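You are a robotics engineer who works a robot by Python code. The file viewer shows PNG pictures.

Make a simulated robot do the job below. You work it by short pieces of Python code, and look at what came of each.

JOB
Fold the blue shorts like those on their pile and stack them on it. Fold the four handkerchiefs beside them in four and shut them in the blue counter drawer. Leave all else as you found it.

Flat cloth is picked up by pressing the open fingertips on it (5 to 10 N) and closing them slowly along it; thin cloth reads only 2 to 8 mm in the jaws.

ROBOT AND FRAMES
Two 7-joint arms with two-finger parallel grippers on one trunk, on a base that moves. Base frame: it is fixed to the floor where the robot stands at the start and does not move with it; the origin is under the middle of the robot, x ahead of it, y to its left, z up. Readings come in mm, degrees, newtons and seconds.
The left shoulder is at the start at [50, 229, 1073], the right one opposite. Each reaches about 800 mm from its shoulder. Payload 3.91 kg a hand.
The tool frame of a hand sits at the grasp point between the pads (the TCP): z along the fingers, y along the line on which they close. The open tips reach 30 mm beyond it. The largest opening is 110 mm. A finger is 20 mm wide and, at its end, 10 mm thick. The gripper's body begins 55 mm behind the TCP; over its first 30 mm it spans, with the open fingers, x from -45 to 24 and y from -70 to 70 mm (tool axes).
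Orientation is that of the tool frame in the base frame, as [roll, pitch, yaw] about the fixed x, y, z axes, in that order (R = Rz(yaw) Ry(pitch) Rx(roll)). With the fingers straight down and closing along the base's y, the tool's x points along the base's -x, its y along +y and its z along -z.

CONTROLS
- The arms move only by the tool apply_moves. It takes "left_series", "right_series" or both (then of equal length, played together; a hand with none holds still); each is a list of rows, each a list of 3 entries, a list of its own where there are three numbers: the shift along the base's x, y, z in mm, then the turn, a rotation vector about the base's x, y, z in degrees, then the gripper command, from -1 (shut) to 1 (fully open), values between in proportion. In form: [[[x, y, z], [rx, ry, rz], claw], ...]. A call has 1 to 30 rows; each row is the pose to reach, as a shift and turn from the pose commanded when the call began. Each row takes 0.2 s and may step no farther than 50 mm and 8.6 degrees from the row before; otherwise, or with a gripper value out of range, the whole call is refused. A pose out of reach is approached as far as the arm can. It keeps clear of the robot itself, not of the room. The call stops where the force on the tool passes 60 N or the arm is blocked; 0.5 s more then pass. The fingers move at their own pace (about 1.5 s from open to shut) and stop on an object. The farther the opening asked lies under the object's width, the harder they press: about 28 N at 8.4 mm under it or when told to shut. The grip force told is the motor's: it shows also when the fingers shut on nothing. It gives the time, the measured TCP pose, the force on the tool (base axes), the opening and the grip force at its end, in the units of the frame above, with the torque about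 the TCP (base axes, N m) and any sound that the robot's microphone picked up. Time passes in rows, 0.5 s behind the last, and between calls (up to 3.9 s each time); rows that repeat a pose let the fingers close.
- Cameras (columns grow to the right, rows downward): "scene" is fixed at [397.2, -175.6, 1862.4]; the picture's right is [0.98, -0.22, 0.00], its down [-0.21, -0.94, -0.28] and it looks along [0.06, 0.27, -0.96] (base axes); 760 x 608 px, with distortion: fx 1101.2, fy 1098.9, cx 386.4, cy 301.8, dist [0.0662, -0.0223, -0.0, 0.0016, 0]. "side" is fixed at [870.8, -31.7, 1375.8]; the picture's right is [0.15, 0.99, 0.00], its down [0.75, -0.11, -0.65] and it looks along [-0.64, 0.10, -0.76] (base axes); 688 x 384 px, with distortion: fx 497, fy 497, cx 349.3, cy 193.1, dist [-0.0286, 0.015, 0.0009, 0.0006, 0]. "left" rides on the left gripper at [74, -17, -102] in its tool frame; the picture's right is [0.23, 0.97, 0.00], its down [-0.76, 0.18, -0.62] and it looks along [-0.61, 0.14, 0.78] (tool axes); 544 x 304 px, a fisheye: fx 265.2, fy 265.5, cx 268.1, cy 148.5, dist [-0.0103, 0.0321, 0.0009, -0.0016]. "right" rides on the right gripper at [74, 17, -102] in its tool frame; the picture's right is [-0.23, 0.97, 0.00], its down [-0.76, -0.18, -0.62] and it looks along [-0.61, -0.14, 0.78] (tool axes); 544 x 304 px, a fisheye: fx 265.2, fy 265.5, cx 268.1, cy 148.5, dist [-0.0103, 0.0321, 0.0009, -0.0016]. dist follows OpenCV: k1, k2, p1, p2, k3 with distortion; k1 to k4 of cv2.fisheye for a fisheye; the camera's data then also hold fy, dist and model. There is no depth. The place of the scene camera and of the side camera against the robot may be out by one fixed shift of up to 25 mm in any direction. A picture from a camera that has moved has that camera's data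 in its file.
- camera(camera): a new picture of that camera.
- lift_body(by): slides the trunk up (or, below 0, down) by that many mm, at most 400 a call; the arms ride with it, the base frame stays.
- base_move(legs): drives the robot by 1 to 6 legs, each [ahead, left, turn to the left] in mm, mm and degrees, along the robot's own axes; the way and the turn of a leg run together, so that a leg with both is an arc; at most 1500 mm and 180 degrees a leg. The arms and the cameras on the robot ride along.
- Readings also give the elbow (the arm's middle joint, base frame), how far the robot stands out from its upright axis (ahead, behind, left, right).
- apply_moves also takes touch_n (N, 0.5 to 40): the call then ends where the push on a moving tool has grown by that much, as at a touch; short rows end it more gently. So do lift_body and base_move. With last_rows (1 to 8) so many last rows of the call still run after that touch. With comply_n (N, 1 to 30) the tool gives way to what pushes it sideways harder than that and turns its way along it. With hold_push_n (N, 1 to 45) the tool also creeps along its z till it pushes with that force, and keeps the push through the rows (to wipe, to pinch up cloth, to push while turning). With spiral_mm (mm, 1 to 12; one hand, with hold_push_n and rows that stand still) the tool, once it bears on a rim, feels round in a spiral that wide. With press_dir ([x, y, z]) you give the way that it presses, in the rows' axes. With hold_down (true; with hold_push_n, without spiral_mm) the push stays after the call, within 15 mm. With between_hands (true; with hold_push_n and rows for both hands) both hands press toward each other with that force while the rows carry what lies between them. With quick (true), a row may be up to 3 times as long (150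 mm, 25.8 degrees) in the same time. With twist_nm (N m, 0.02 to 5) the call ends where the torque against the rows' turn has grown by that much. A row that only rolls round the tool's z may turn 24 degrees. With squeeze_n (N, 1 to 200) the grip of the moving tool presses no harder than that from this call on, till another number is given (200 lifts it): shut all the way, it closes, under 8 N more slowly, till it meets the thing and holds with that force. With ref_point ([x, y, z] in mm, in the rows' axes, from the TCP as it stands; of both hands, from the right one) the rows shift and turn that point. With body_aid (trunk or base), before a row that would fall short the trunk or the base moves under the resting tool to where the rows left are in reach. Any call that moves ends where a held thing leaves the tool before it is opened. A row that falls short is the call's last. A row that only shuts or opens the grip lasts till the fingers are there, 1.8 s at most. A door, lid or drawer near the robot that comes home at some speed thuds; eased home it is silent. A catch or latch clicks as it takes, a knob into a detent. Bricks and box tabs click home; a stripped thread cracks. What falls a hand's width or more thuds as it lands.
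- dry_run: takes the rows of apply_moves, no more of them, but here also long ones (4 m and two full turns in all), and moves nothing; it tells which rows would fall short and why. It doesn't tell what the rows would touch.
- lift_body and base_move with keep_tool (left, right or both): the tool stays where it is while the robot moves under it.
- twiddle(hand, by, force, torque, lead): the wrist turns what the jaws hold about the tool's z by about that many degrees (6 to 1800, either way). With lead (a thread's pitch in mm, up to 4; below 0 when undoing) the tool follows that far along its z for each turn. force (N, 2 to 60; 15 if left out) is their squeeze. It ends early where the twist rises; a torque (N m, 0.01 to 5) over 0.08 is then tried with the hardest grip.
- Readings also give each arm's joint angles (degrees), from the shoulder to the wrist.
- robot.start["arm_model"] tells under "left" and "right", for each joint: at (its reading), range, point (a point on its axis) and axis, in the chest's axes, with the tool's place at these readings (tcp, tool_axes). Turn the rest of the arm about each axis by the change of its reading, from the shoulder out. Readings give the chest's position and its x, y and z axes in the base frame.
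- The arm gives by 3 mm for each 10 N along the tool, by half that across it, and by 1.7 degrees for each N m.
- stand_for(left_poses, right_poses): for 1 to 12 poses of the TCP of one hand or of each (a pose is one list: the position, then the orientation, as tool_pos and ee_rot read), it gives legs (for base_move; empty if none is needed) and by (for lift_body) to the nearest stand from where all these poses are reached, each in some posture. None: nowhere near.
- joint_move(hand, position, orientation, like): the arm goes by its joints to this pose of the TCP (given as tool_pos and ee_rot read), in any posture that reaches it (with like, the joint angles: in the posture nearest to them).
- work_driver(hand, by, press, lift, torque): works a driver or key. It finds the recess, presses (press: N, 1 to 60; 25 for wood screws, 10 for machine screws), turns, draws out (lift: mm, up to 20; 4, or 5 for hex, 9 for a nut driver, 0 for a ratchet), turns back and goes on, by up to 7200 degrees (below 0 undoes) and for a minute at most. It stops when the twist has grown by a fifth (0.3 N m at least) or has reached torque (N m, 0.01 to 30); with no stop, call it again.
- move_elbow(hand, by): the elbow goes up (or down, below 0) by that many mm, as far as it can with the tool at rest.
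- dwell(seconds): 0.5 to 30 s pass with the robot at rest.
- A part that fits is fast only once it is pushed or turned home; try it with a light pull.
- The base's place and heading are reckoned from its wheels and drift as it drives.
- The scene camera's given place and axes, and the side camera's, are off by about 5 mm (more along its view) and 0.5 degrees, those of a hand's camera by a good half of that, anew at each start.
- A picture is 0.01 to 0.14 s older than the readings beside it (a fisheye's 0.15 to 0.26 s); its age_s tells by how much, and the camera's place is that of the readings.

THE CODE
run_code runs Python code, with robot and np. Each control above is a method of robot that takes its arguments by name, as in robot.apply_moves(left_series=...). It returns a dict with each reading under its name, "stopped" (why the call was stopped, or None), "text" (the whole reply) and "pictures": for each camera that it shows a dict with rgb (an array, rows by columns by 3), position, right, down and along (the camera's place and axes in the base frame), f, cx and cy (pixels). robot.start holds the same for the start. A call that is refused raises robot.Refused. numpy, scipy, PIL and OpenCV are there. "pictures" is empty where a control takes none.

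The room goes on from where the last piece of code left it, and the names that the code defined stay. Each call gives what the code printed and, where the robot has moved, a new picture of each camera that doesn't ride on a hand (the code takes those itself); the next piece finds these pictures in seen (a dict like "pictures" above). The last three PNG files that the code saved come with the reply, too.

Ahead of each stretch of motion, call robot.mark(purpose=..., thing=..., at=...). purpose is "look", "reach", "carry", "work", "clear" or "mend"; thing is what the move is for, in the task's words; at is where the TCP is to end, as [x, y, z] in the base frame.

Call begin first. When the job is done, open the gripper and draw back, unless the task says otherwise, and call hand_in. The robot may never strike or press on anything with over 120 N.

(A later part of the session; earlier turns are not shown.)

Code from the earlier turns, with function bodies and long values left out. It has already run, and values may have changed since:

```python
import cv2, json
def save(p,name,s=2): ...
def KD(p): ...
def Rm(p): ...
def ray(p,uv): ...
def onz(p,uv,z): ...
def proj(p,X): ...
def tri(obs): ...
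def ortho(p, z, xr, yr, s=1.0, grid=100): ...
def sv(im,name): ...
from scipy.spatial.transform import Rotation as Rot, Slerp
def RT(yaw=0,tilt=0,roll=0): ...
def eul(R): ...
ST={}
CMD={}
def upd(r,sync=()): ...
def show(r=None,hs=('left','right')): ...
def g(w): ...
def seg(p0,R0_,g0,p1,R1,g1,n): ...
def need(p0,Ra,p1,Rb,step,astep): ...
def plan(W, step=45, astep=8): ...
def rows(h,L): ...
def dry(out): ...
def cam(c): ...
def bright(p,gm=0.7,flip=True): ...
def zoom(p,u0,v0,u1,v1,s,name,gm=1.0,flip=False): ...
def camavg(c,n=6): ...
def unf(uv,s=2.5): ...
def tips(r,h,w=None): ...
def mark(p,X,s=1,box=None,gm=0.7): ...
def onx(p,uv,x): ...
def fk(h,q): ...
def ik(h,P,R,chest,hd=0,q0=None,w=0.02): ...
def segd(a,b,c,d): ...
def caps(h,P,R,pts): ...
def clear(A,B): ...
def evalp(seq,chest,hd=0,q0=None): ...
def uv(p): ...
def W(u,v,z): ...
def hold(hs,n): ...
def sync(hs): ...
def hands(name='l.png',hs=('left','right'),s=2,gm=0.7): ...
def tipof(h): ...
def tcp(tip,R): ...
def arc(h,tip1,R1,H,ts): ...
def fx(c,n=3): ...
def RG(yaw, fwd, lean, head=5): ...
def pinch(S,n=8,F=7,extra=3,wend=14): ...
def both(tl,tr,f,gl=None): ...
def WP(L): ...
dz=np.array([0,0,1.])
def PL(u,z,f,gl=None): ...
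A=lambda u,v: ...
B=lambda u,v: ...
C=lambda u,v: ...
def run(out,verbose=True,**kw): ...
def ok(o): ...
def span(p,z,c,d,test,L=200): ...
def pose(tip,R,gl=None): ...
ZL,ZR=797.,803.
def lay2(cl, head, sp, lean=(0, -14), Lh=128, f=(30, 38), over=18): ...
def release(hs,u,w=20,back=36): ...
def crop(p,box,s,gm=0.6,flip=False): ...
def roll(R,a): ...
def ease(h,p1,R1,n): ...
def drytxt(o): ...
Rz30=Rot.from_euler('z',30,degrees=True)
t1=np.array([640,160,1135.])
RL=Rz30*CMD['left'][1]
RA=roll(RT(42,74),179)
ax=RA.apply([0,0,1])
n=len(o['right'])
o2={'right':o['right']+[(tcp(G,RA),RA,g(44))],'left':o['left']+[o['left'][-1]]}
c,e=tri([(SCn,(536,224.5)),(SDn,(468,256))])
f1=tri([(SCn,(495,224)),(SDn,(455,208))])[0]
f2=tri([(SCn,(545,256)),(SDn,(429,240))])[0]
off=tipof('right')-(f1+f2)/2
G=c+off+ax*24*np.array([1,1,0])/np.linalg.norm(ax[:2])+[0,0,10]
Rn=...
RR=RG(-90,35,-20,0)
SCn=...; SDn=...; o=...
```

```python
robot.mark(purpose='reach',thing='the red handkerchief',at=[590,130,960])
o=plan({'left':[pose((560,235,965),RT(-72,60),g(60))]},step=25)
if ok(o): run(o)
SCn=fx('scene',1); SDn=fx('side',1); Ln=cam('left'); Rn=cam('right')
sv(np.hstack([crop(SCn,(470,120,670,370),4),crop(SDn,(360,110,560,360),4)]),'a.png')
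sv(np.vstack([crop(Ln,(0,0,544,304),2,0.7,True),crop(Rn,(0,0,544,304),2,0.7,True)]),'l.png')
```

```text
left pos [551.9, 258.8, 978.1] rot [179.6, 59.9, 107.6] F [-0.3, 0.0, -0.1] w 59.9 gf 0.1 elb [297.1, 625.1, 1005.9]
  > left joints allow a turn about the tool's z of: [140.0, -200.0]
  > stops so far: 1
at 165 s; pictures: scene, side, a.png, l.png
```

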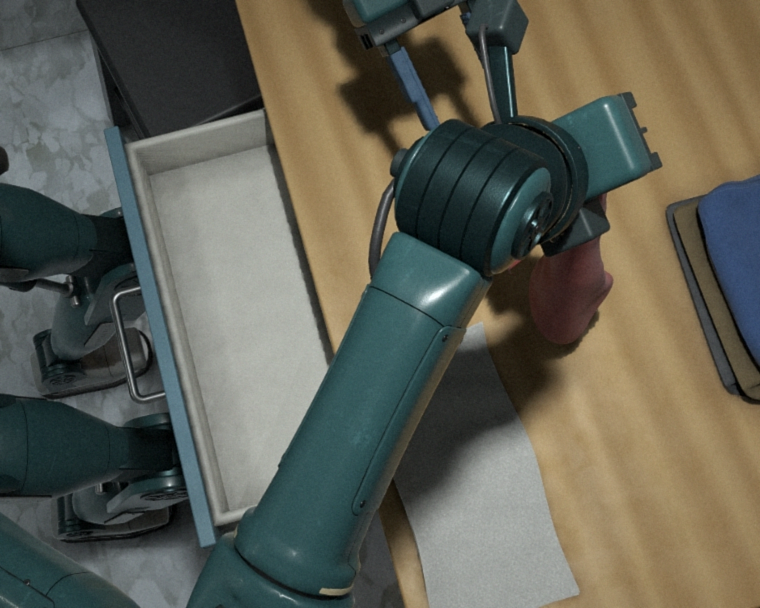

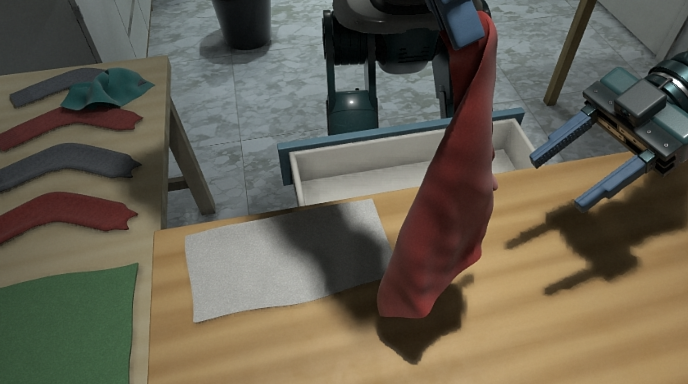

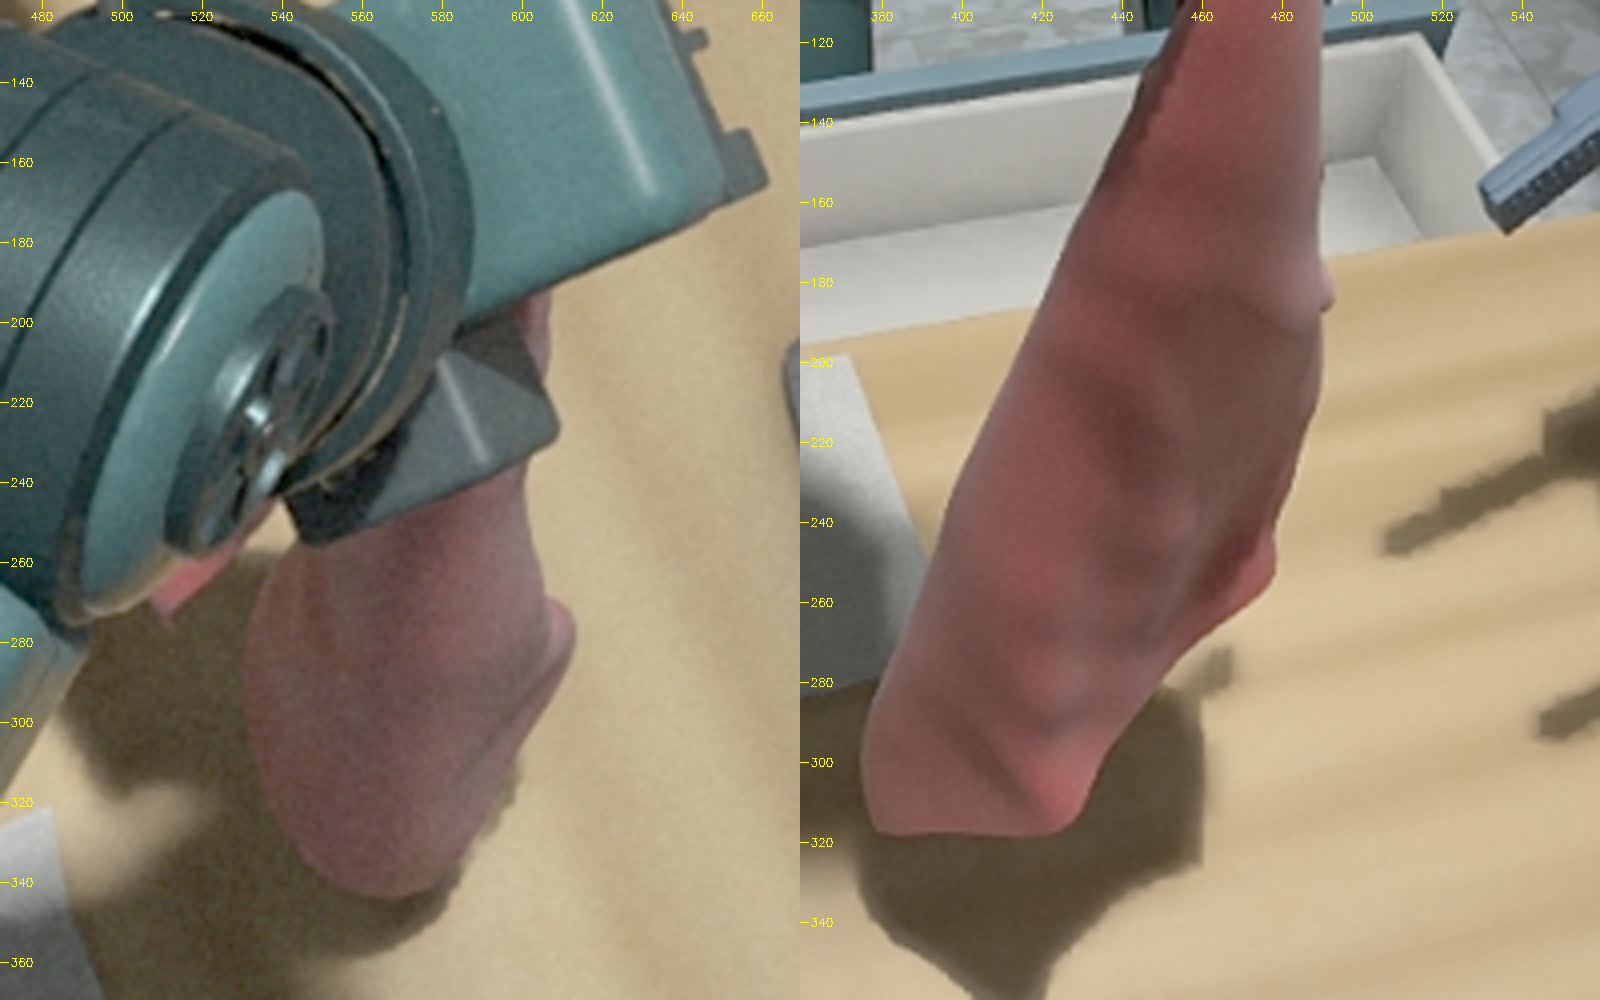

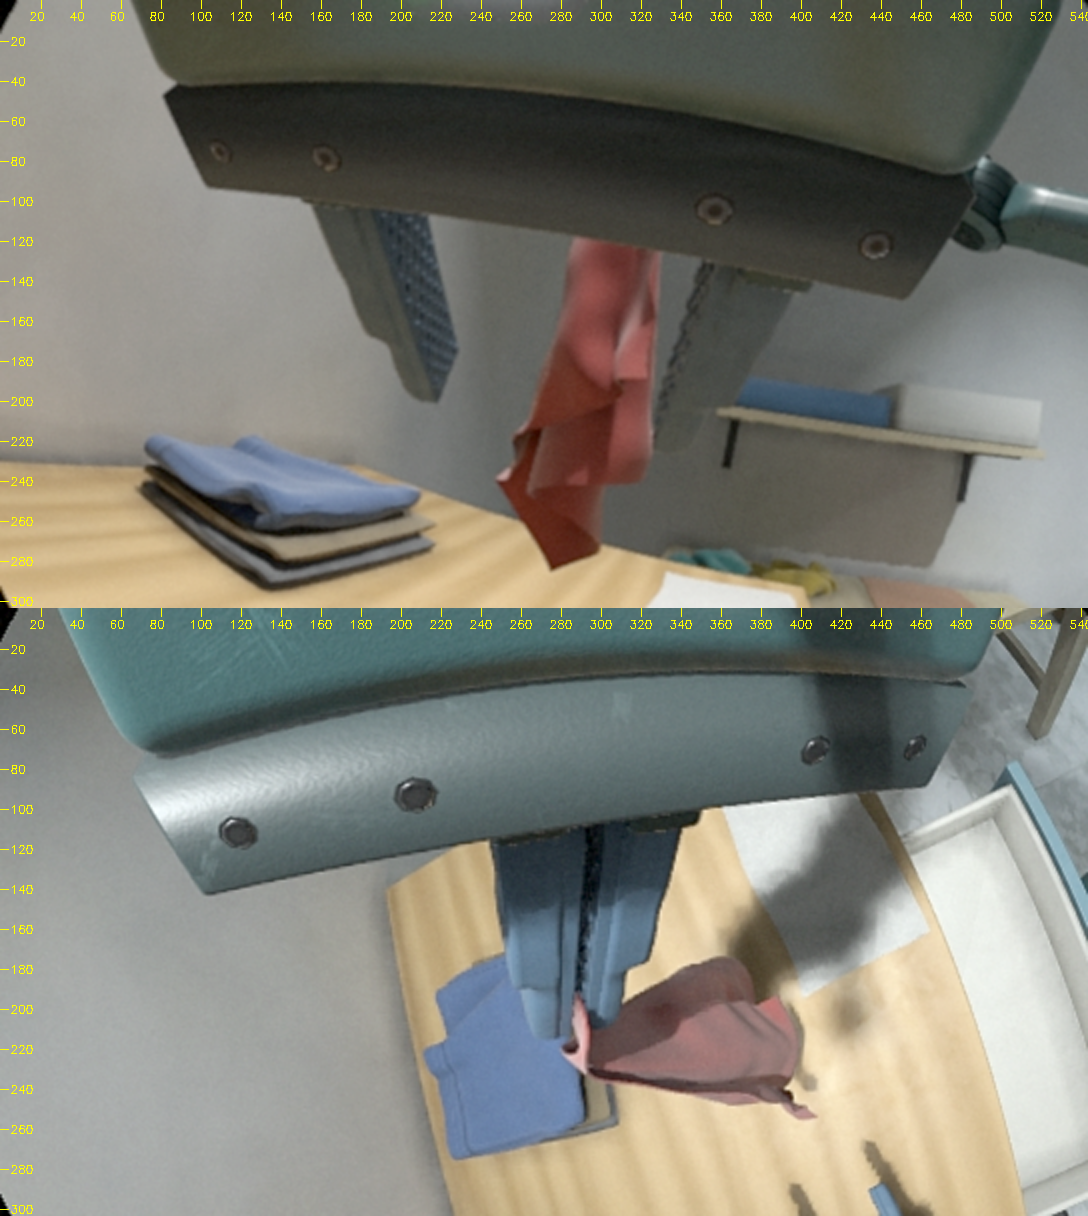

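```python
Ln=cam('left'); Rn=cam('right'); SDn=fx('side',1)
sv(np.hstack([crop(Ln,(240,110,350,290),6,0.7,True),crop(Rn,(330,140,440,304),6,0.7,True).repeat(1,0)[:0] if False else np.pad(crop(Rn,(330,140,440,304),6,0.7,True),((0,96),(0,0),(0,0)))]),'a.png')
fl=lambda u,v:(543-u,303-v)
print(tri([(Ln,fl(323,188)),(Rn,fl(408,254))]),tri([(Ln,fl(308,189)),(Rn,fl(397,252))]),tri([(Ln,fl(275,284)),(SDn,(380,317))]), tipof('right'))
```

```text
(array([549.7, 167.5, 974.7]), [0.0, 0.0]) (array([563.3, 161.8, 972. ]), [0.4, 0.4]) (array([620.9,  35.6, 837.4]), [1.5, 1.5]) [ 600.   80. 1185.]
at 166 s; pictures: a.png
```

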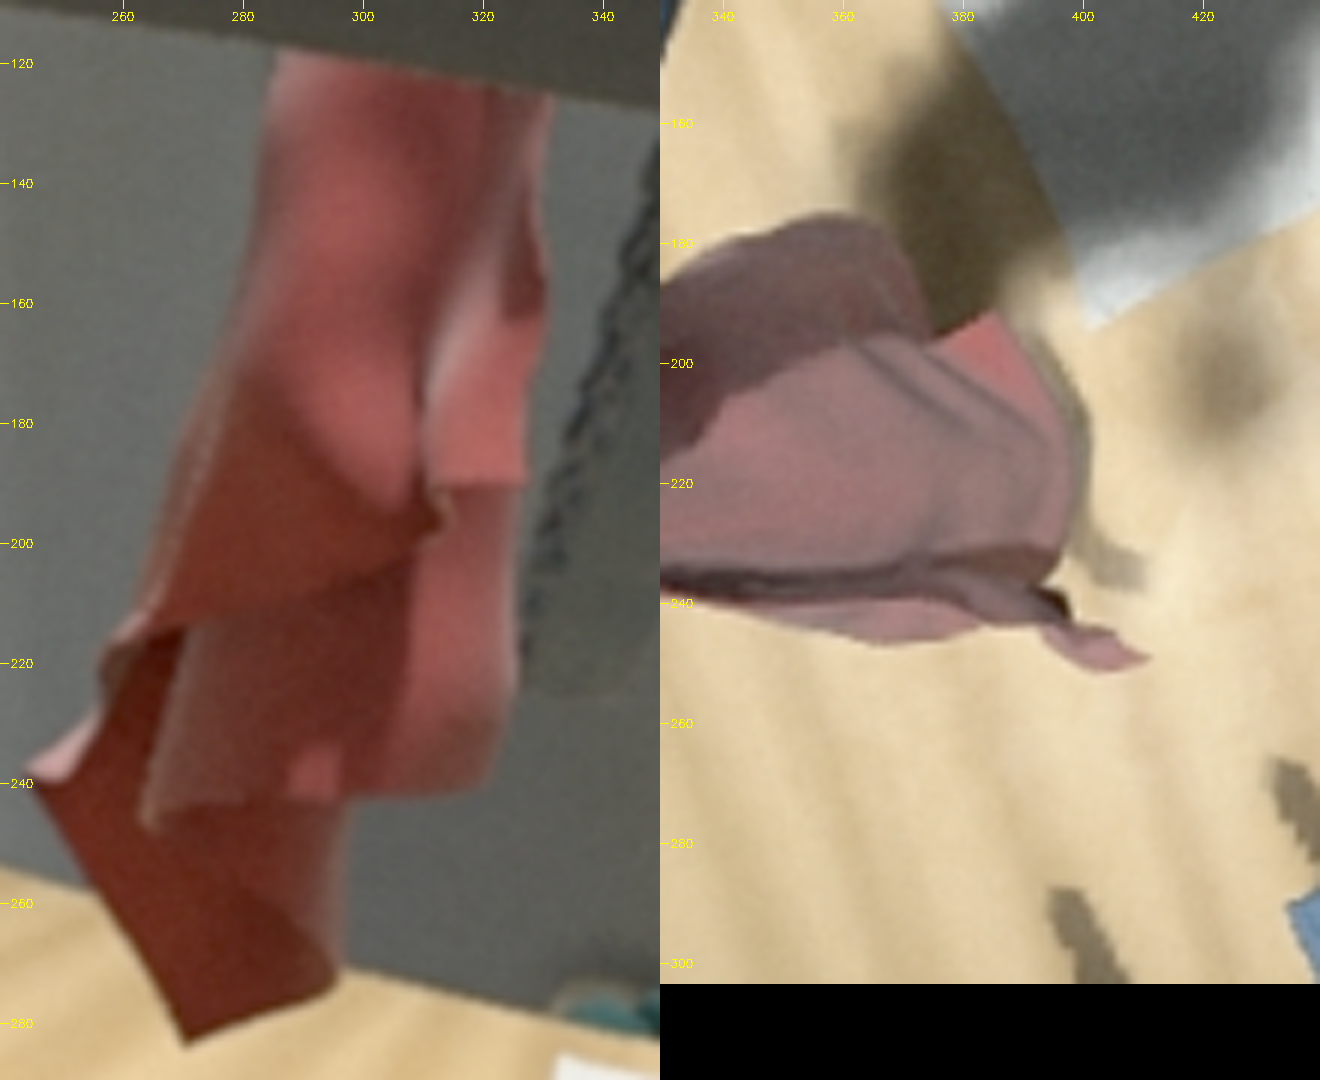

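```python
c=tri([(Ln,fl(326.5,190)),(Rn,fl(411,249))])[0]; print(c)
RB=RT(-50,62); axb=RB.apply([0,0,1]); G=np.array([565.5,147,979.])
robot.mark(purpose='reach',thing='the red handkerchief',at=list(tcp(G,RB)))
o=plan({'left':[pose(G-axb*52,RB,g(38))]},step=20)
if ok(o): run(o,verbose=False)
Ln=cam('left'); Rn=cam('right')
sv(np.hstack([crop(Ln,(200,110,360,290),5,0.7,True),crop(Rn,(330,124,490,304),5,0.7,True)]),'a.png')
print(tipof('left'))
```

```text
[546.2 162.9 973.6]
[ 535.98751582  182.17160905 1003.41252126]
at 167 s; pictures: scene, side, a.png
```

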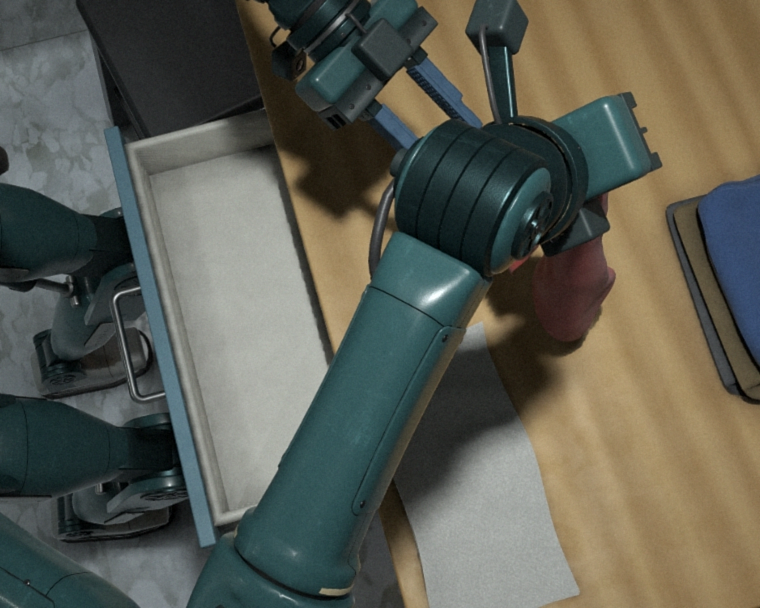

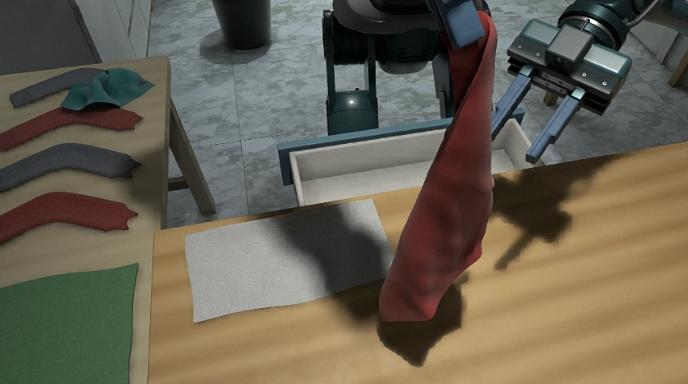

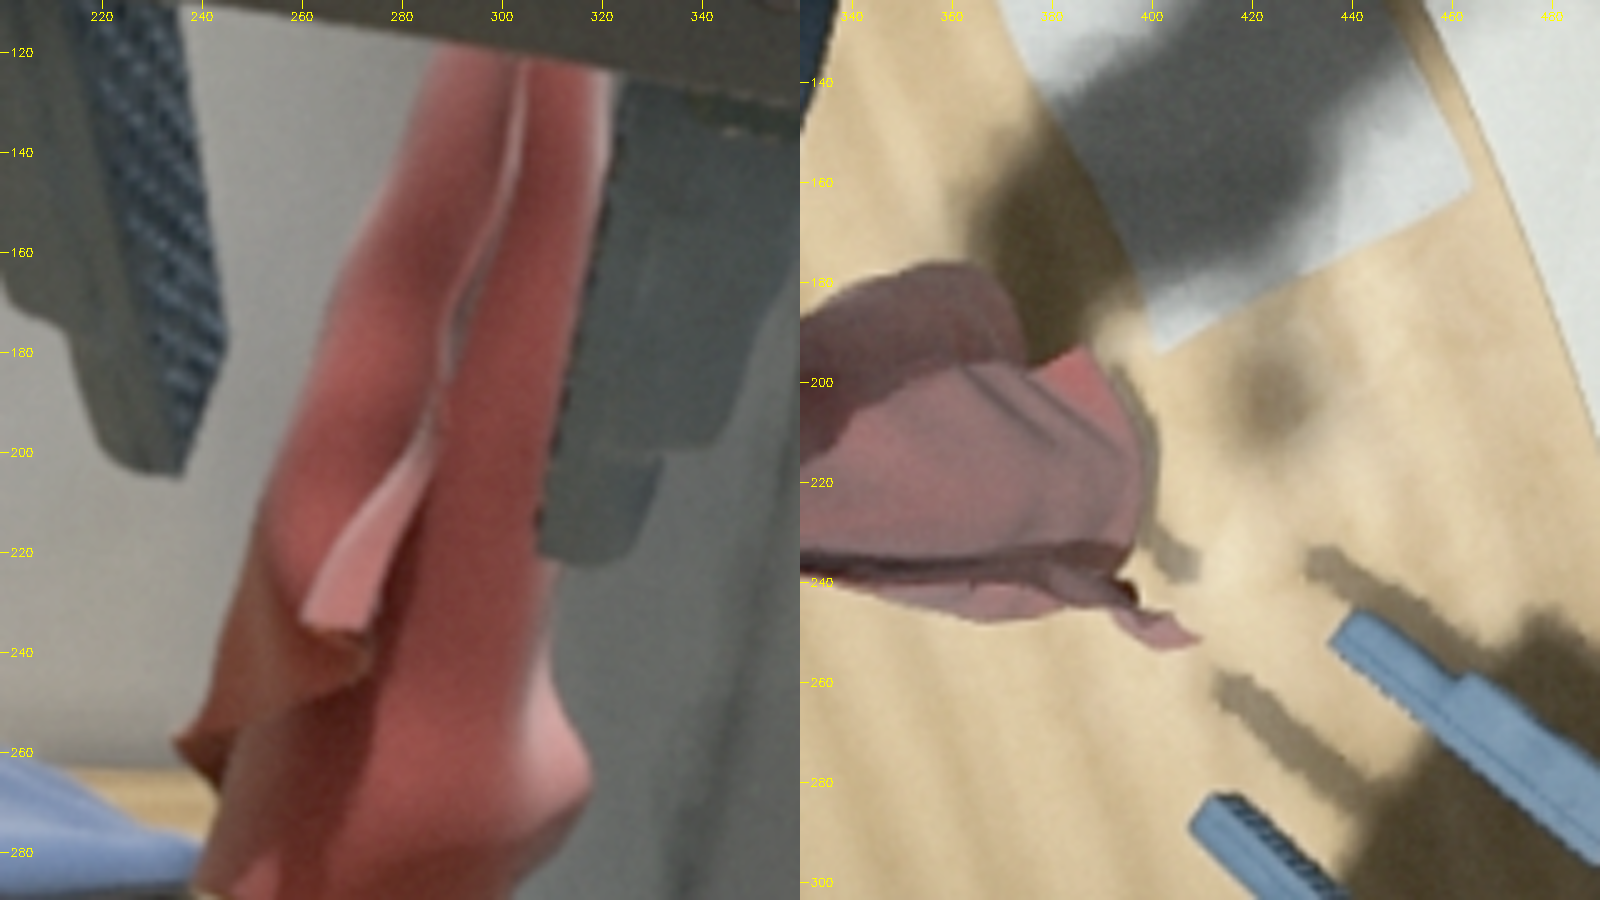

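```python
c,e=tri([(Ln,fl(273,235.5)),(Rn,fl(410,251))]); print(c,e)
G=c+np.array([axb[0],axb[1],0])/np.linalg.norm(axb[:2])*23+[0,0,5]; print(G)
o=plan({'left':[pose(G,RB)]},step=13); o['left']+=[(o['left'][-1][0],RB,-1.0)]
if ok(o): run(o)
Ln=cam('left'); Rn=cam('right')
sv(np.hstack([crop(Ln,(200,110,360,290),5,0.7,True),crop(Rn,(330,124,490,304),5,0.7,True)]),'a.png')
```

```text
[546.6 164.4 975.9] [0.2, 0.2]
[561.38411502 146.78097781 980.9       ]
left pos [543.9, 166.4, 992.4] rot [-179.9, 61.9, 129.9] F [-0.4, -0.1, 0.0] w 1.7 gf 27.9 elb [325.1, 558.0, 989.9]
  > left joints allow a turn about the tool's z of: [330.0, -170.0]
  > stops so far: 1
at 170 s; pictures: scene, side, a.png
```

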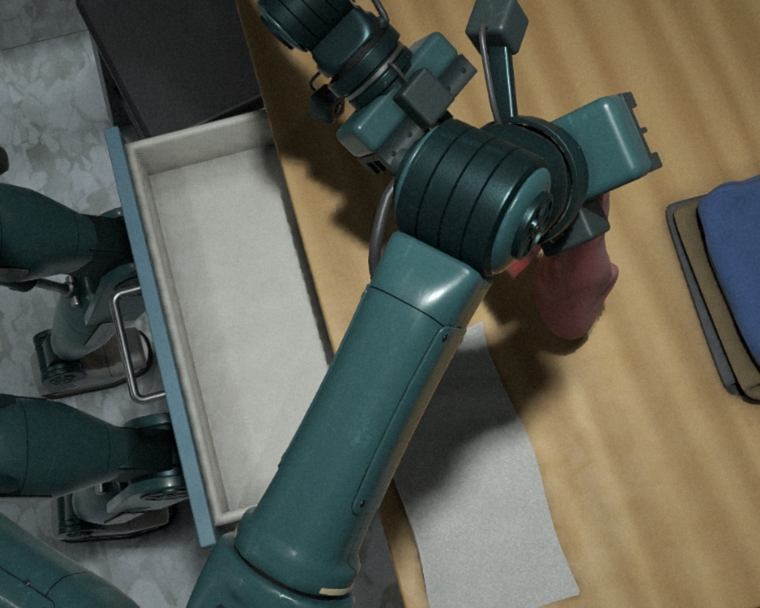

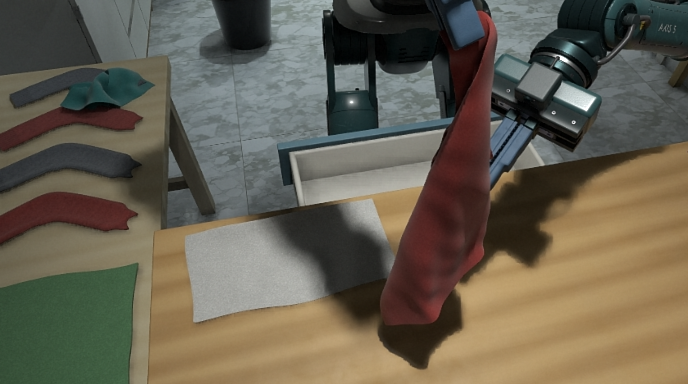

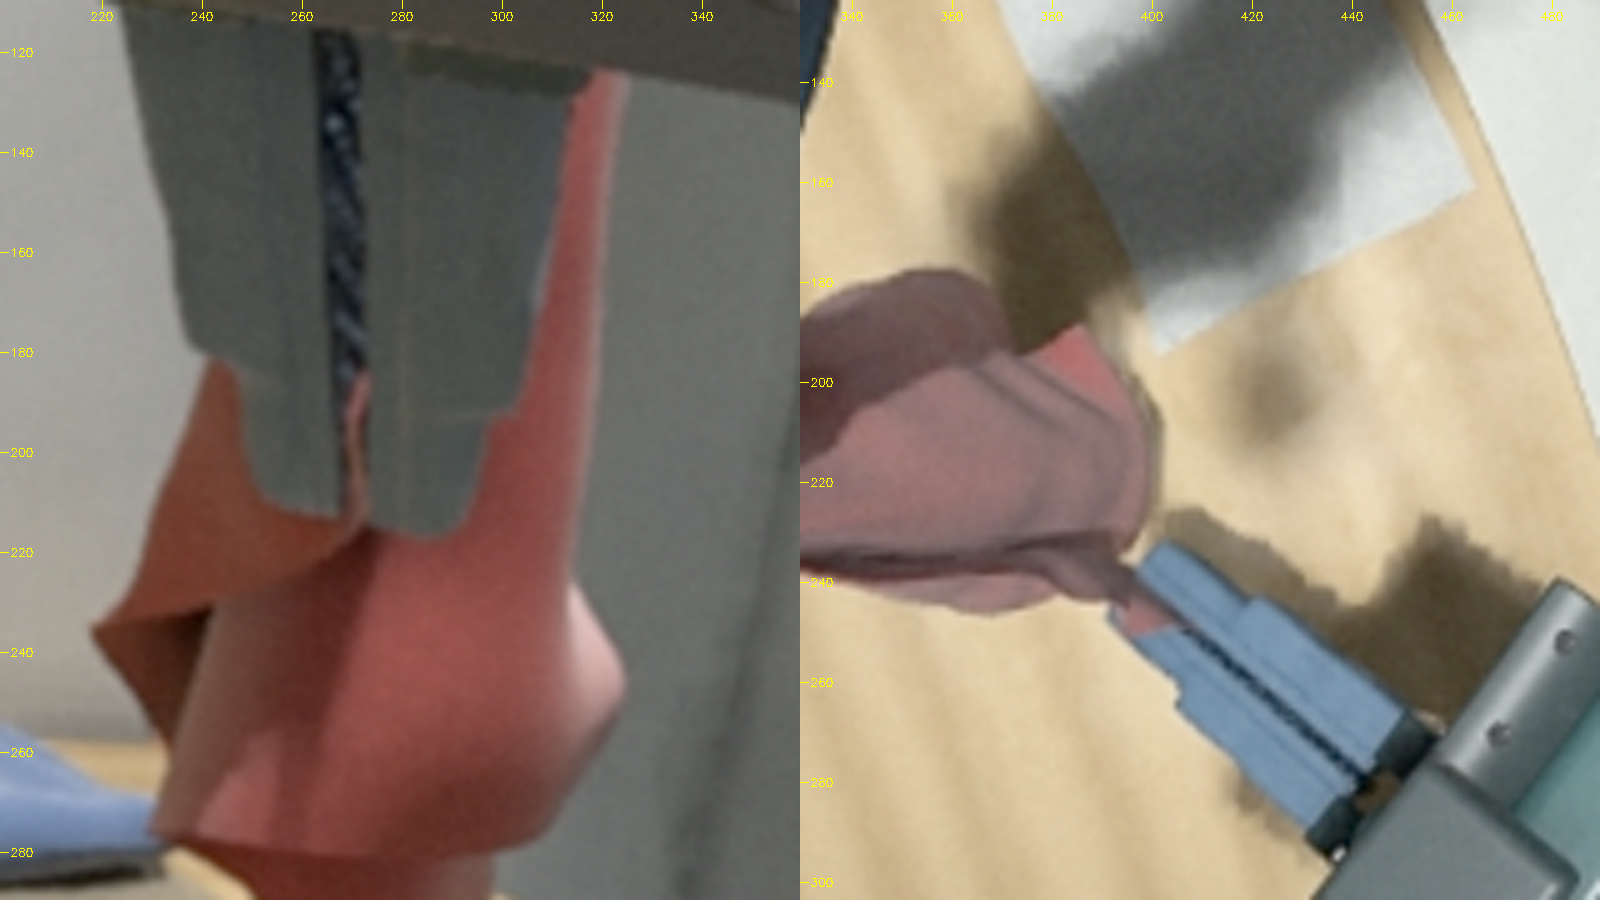

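```python
robot.mark(purpose='work',thing='the red handkerchief',at=[625,365,1135])
Rr=RG(-90,32,-18,4); Rl=RG(-90,32,18,4)
o=plan({'right':[pose((620,108,1150),RG(-90,34,-19,2)),pose((648,135,1110),Rr)],
        'left':[pose((600,280,1035),Rot.from_rotvec((Rl*RB.inv()).as_rotvec()*0.5)*RB),pose((632,358,1110),Rl)]},step=25)
if ok(o): run(o)
H=hands()
```

```text
right pos [632.8, 124.9, 1130.8] rot [146.8, -15.1, 103.6] F [-0.2, -0.5, -1.3] w 1.7 gf 28.0 elb [330.1, -142.9, 1218.1]
left pos [616.4, 365.5, 1132.6] rot [146.9, 15.0, 84.3] F [-0.2, -0.2, -0.4] w 1.7 gf 28.5 elb [335.1, 616.1, 1154.0]
  > left joints allow a turn about the tool's z of: [130.0, -240.0]
  > right joints allow a turn about the tool's z of: [220.0, -120.0]
  > stops so far: 1
at 173 s; pictures: scene, side, l.png
```

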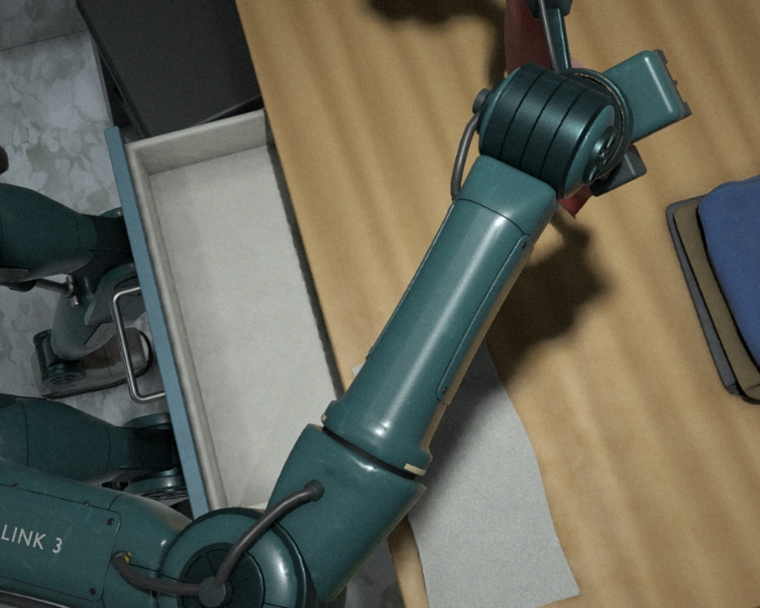

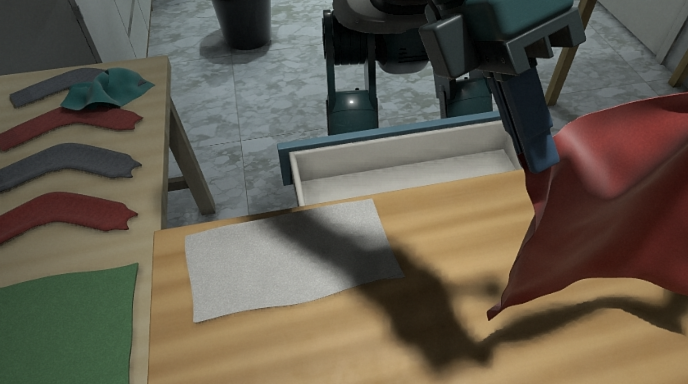

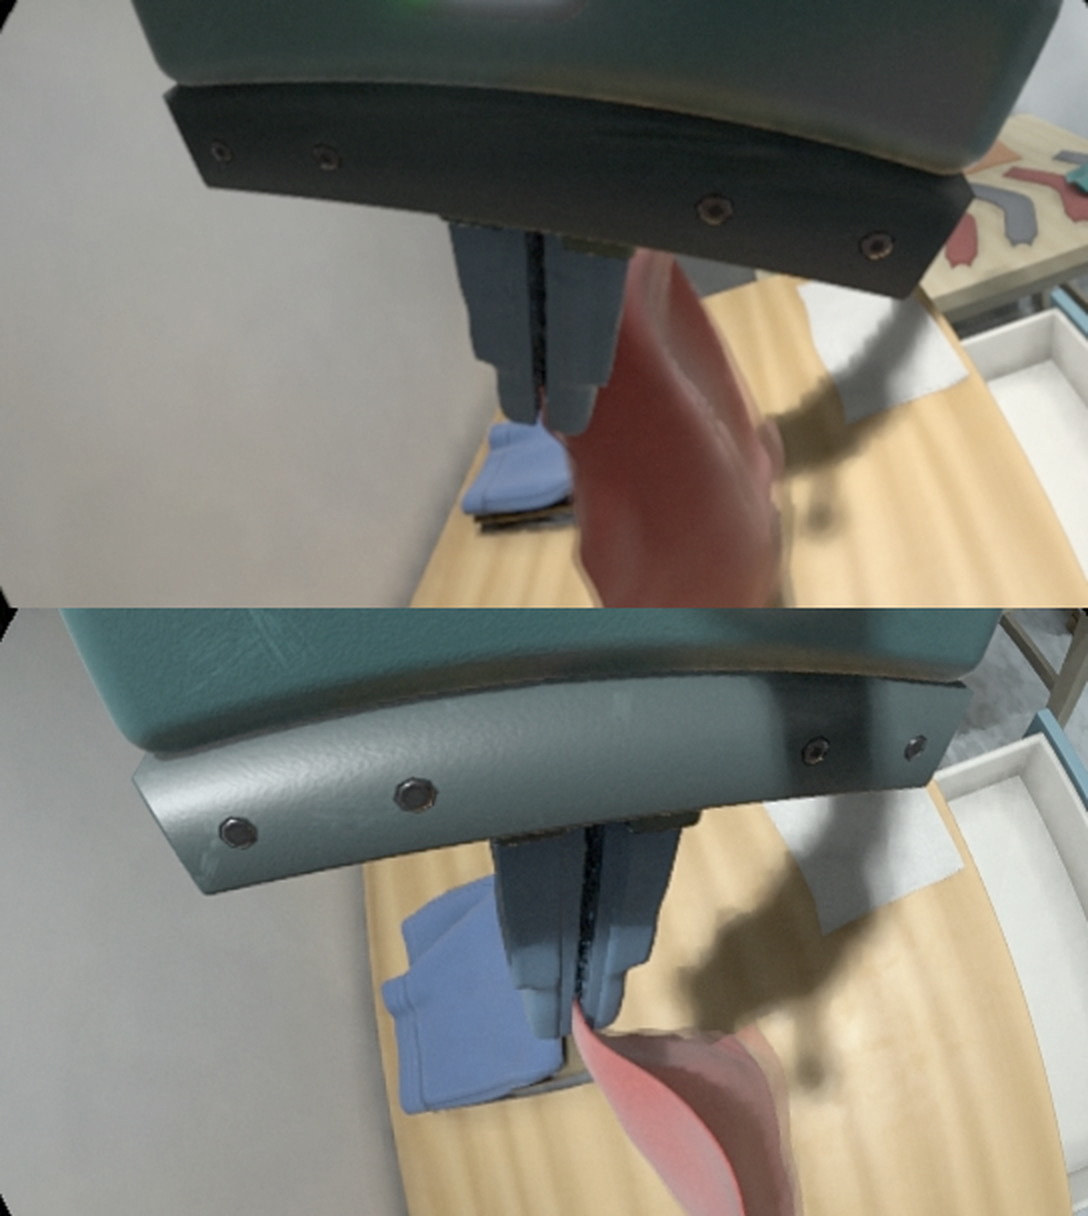

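```python
Wp,u=lay2((425,372),4,238,lean=(16,-16),Lh=255,f=(36,38),over=30)
o=plan(Wp,step=[22,14,22,24,20,12])
if ok(o):
    robot.mark(purpose='work',thing='the red handkerchief',at=list(o['left'][-1][0]))
    run(o)
    H=hands()
    sv(ortho(fx('scene'),802,(380,760),(40,440),2.2,50),'a.png')
```

```text
left pos [407.5, 378.4, 827.9] rot [140.6, 12.5, 84.0] F [1.8, 1.1, 2.6] w 1.7 gf 27.9 elb [207.9, 708.9, 1014.1]
right pos [424.3, 125.7, 833.0] rot [140.5, -12.3, 103.8] F [1.5, -1.8, 1.8] w 1.7 gf 27.9 elb [280.9, -217.0, 1071.9]
  > left joints allow a turn about the tool's z of: [210.0, -250.0]
  > right joints allow a turn about the tool's z of: [230.0, -200.0]
  > stops so far: 1
at 181 s; pictures: scene, side, l.png, a.png
```

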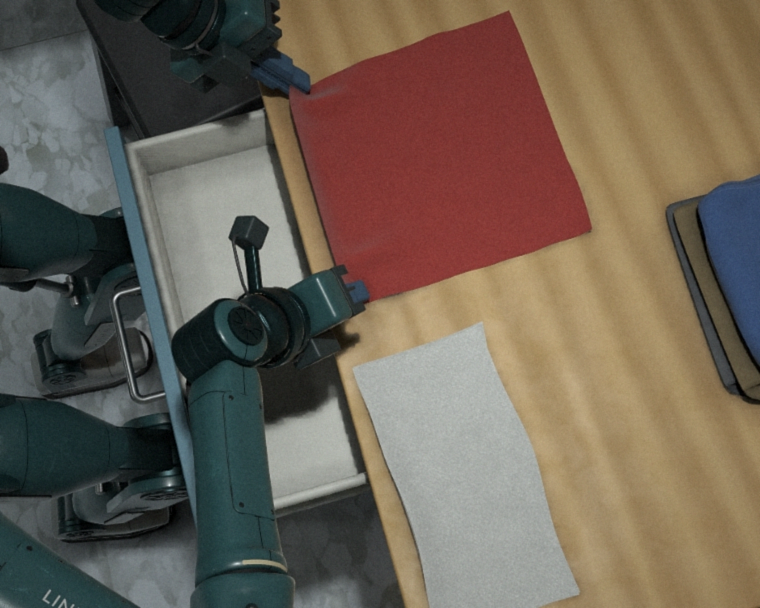

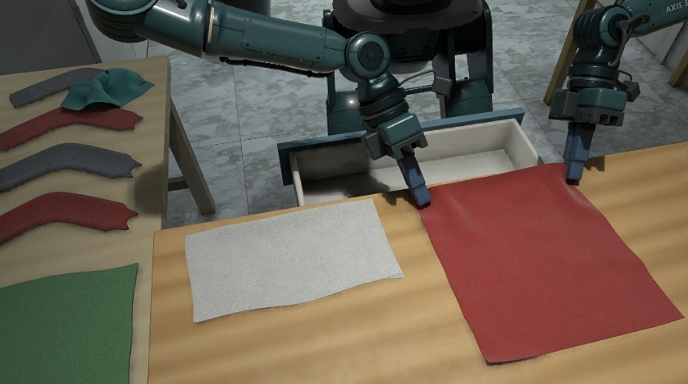

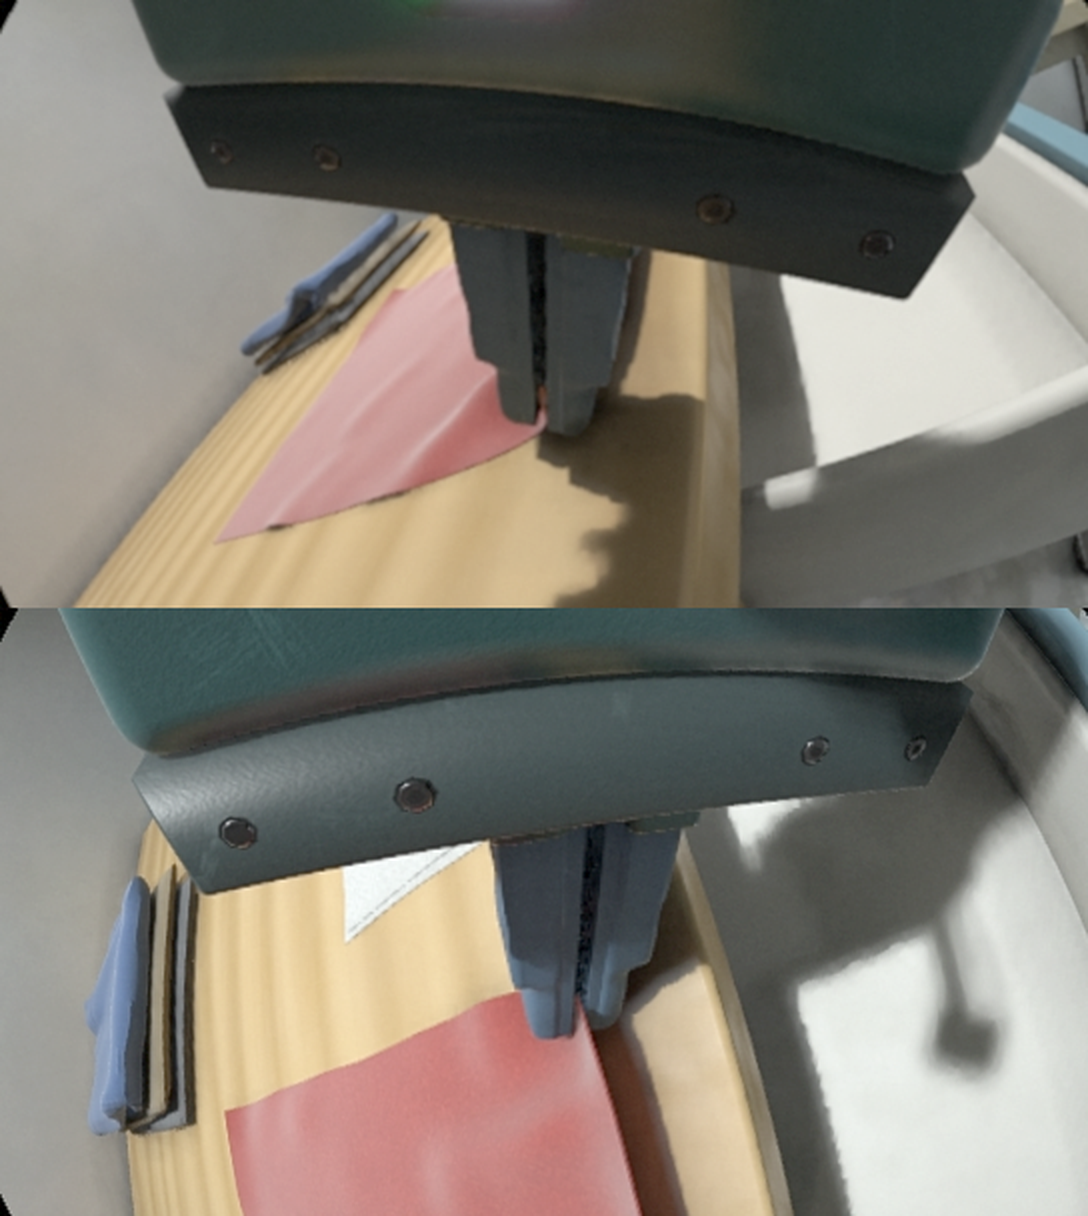

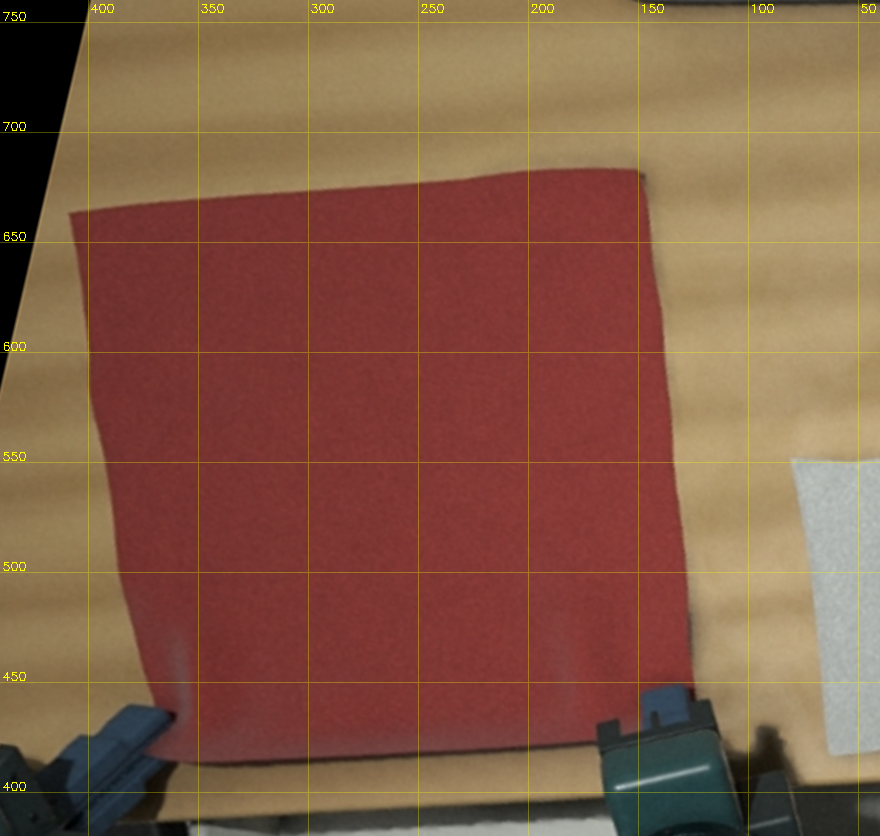

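```python
robot.mark(purpose='clear',thing='the red handkerchief',at=[380,375,850])
run(release(('left','right'),u),verbose=False)
SCn=fx('scene',3)
def outline(p,z,box,test):
    im=ortho(p,z,box[0],box[1],1.0,0).astype(float); m=test(im).astype(np.uint8); m=cv2.morphologyEx(m,cv2.MORPH_OPEN,np.ones((3,3)))
    cs,_=cv2.findContours(m,cv2.RETR_EXTERNAL,cv2.CHAIN_APPROX_NONE); c=max(cs,key=cv2.contourArea)[:,0,:]
    Pn=np.c_[box[0][1]-c[:,1],box[1][1]-c[:,0]].astype(float)
    return Pn,{k:Pn[np.argmax(Pn@np.array(d))] for k,d in dict(FL=(1,1),FR=(1,-1),NL=(-1,1),NR=(-1,-1)).items()}
isred=lambda im:(im[...,0]>1.6*im[...,1])&(im[...,0]>50)
Pn,C=outline(SCn,802,((380,760),(60,440)),isred); print(C)
sv(ortho(SCn,802,(380,760),(40,440),2.2,50),'a.png')
```

```text
{'FL': array([663., 407.]), 'FR': array([682., 150.]), 'NL': array([418., 380.]), 'NR': array([425., 117.])}
at 183 s; pictures: scene, side, a.png
```

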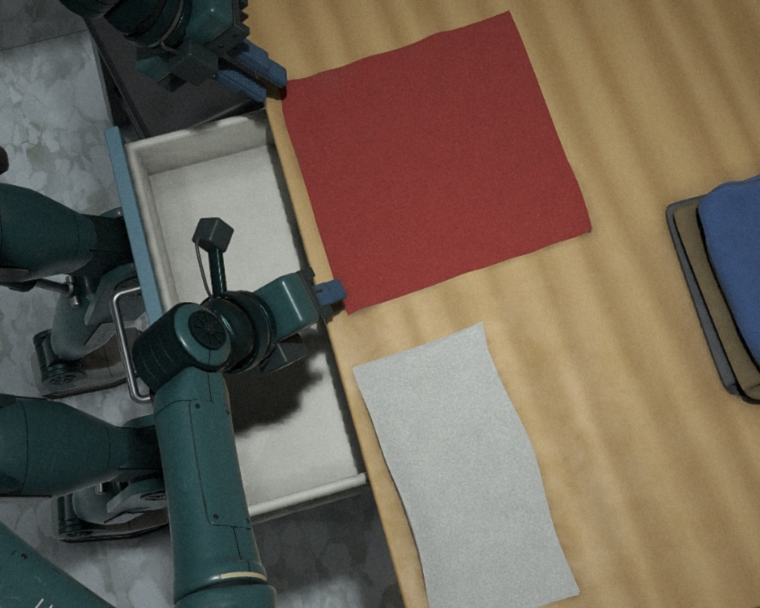

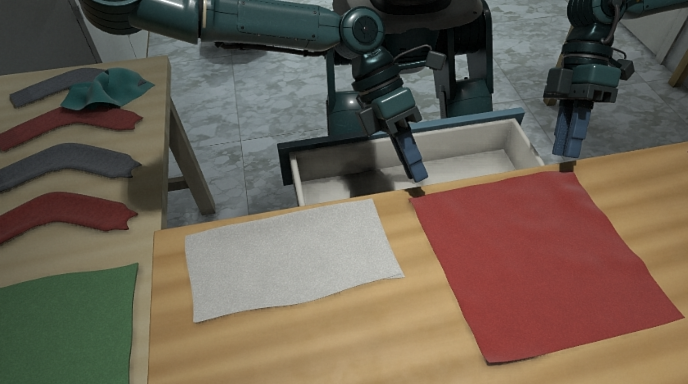

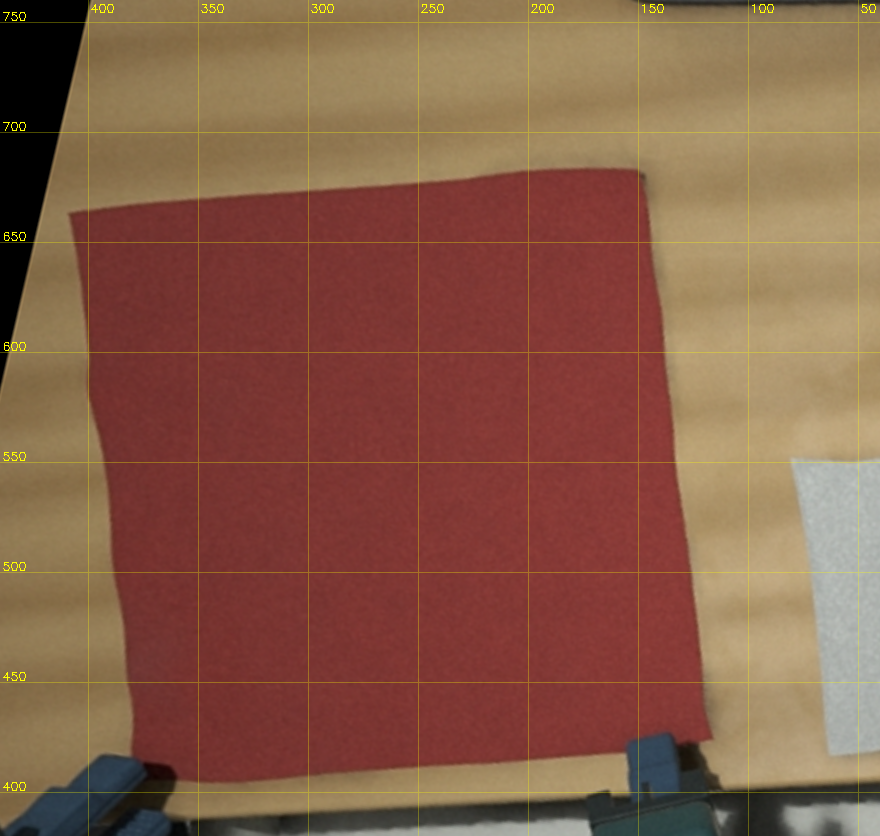

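```python
def midpinch(TL,TR,head,leanl=0,leanr=-8,thing='',via=None,w=50):
    Rl=RG(-90,0,leanl,head);Rr=RG(-90,0,leanr,head); TL=np.array([*TL,ZL]);TR=np.array([*TR,ZR])
    robot.mark(purpose='reach',thing=thing,at=list(tcp(TL,Rl)))
    Wl=[pose(TL+dz*35,Rl,g(w)),pose(TL+dz*7,Rl)];Wr=[pose(TR+dz*35,Rr,g(w)),pose(TR+dz*9,Rr)]
    o=plan({'left':(via[0] if via else [])+Wl,'right':(via[1] if via else [])+Wr},step=[38]*(len(via[0]) if via else 0)+[35,14])
    if not ok(o): return None
    if run(o,verbose=False).get('bad'): return None
    r=run(hold(('left','right'),5),verbose=False,hold_push_n=7,press_dir=[0,0,-1]); sync(('left','right'))
    print('pressed',r['left_tool_pos'],r['left_force'],r['left_moment'],r['right_tool_pos'],r['right_force'],r['right_moment'])
    robot.mark(purpose='work',thing=thing,at=list(CMD['left'][0]+dz*165))
    r=pinch({'left':np.zeros(3),'right':np.zeros(3)},n=6,F=7,wend=13)
    if min(r['left_gripper_width'],r['right_gripper_width'])<1.2: print('empty?'); return None
    tl=tipof('left');tr=tipof('right')
    run(plan({'left':[pose(tl+dz*50,Rl),pose(tl+dz*160,Rl)],'right':[pose(tr+dz*50,Rr),pose(tr+dz*160,Rr)]},step=[17,25]))
    return np.linalg.norm((tl-tr)[:2])
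via=([pose((430,370,850),RG(-90,25,10,4),g(50))],[pose((445,148,855),RG(-90,25,-12,4),g(50))])
sp=midpinch((537,366),(552.5,158),5.5,thing='the red handkerchief',via=via)
H=hands()
```

```text
pressed [537.3, 365.1, 826.8] [-0.2, 0.2, 7.7] [0.05, 0.16, 0.01] [552.2, 154.2, 834.6] [-0.9, -0.4, 7.8] [-0.02, 0.12, 0.01]
left pos [536.7, 364.8, 827.0] rot [179.7, -0.2, 95.4] F [-0.9, -1.0, 6.8] w 2.0 gf 27.6 elb [333.0, 585.1, 1034.2]
right pos [552.6, 154.4, 834.6] rot [179.8, -8.2, 95.7] F [-0.9, -0.8, 6.7] w 3.6 gf 4.0 elb [362.1, -90.0, 1097.1]
  > left joints allow a turn about the tool's z of: [140.0, -230.0]
  > right joints allow a turn about the tool's z of: [220.0, -120.0]
  > stops so far: 1
left pos [537.1, 365.0, 982.8] rot [179.9, -0.2, 95.7] F [-0.2, -0.2, 0.0] w 2.0 gf 28.4 elb [348.0, 587.9, 1101.9]
right pos [552.2, 154.5, 990.6] rot [180.0, -7.9, 95.7] F [0.2, -0.3, -0.2] w 2.0 gf 27.9 elb [359.0, -100.0, 1170.8]
  > left joints allow a turn about the tool's z of: [140.0, -200.0]
  > right joints allow a turn about the tool's z of: [220.0, -130.0]
  > stops so far: 1
at 197 s; pictures: scene, side, l.png
```

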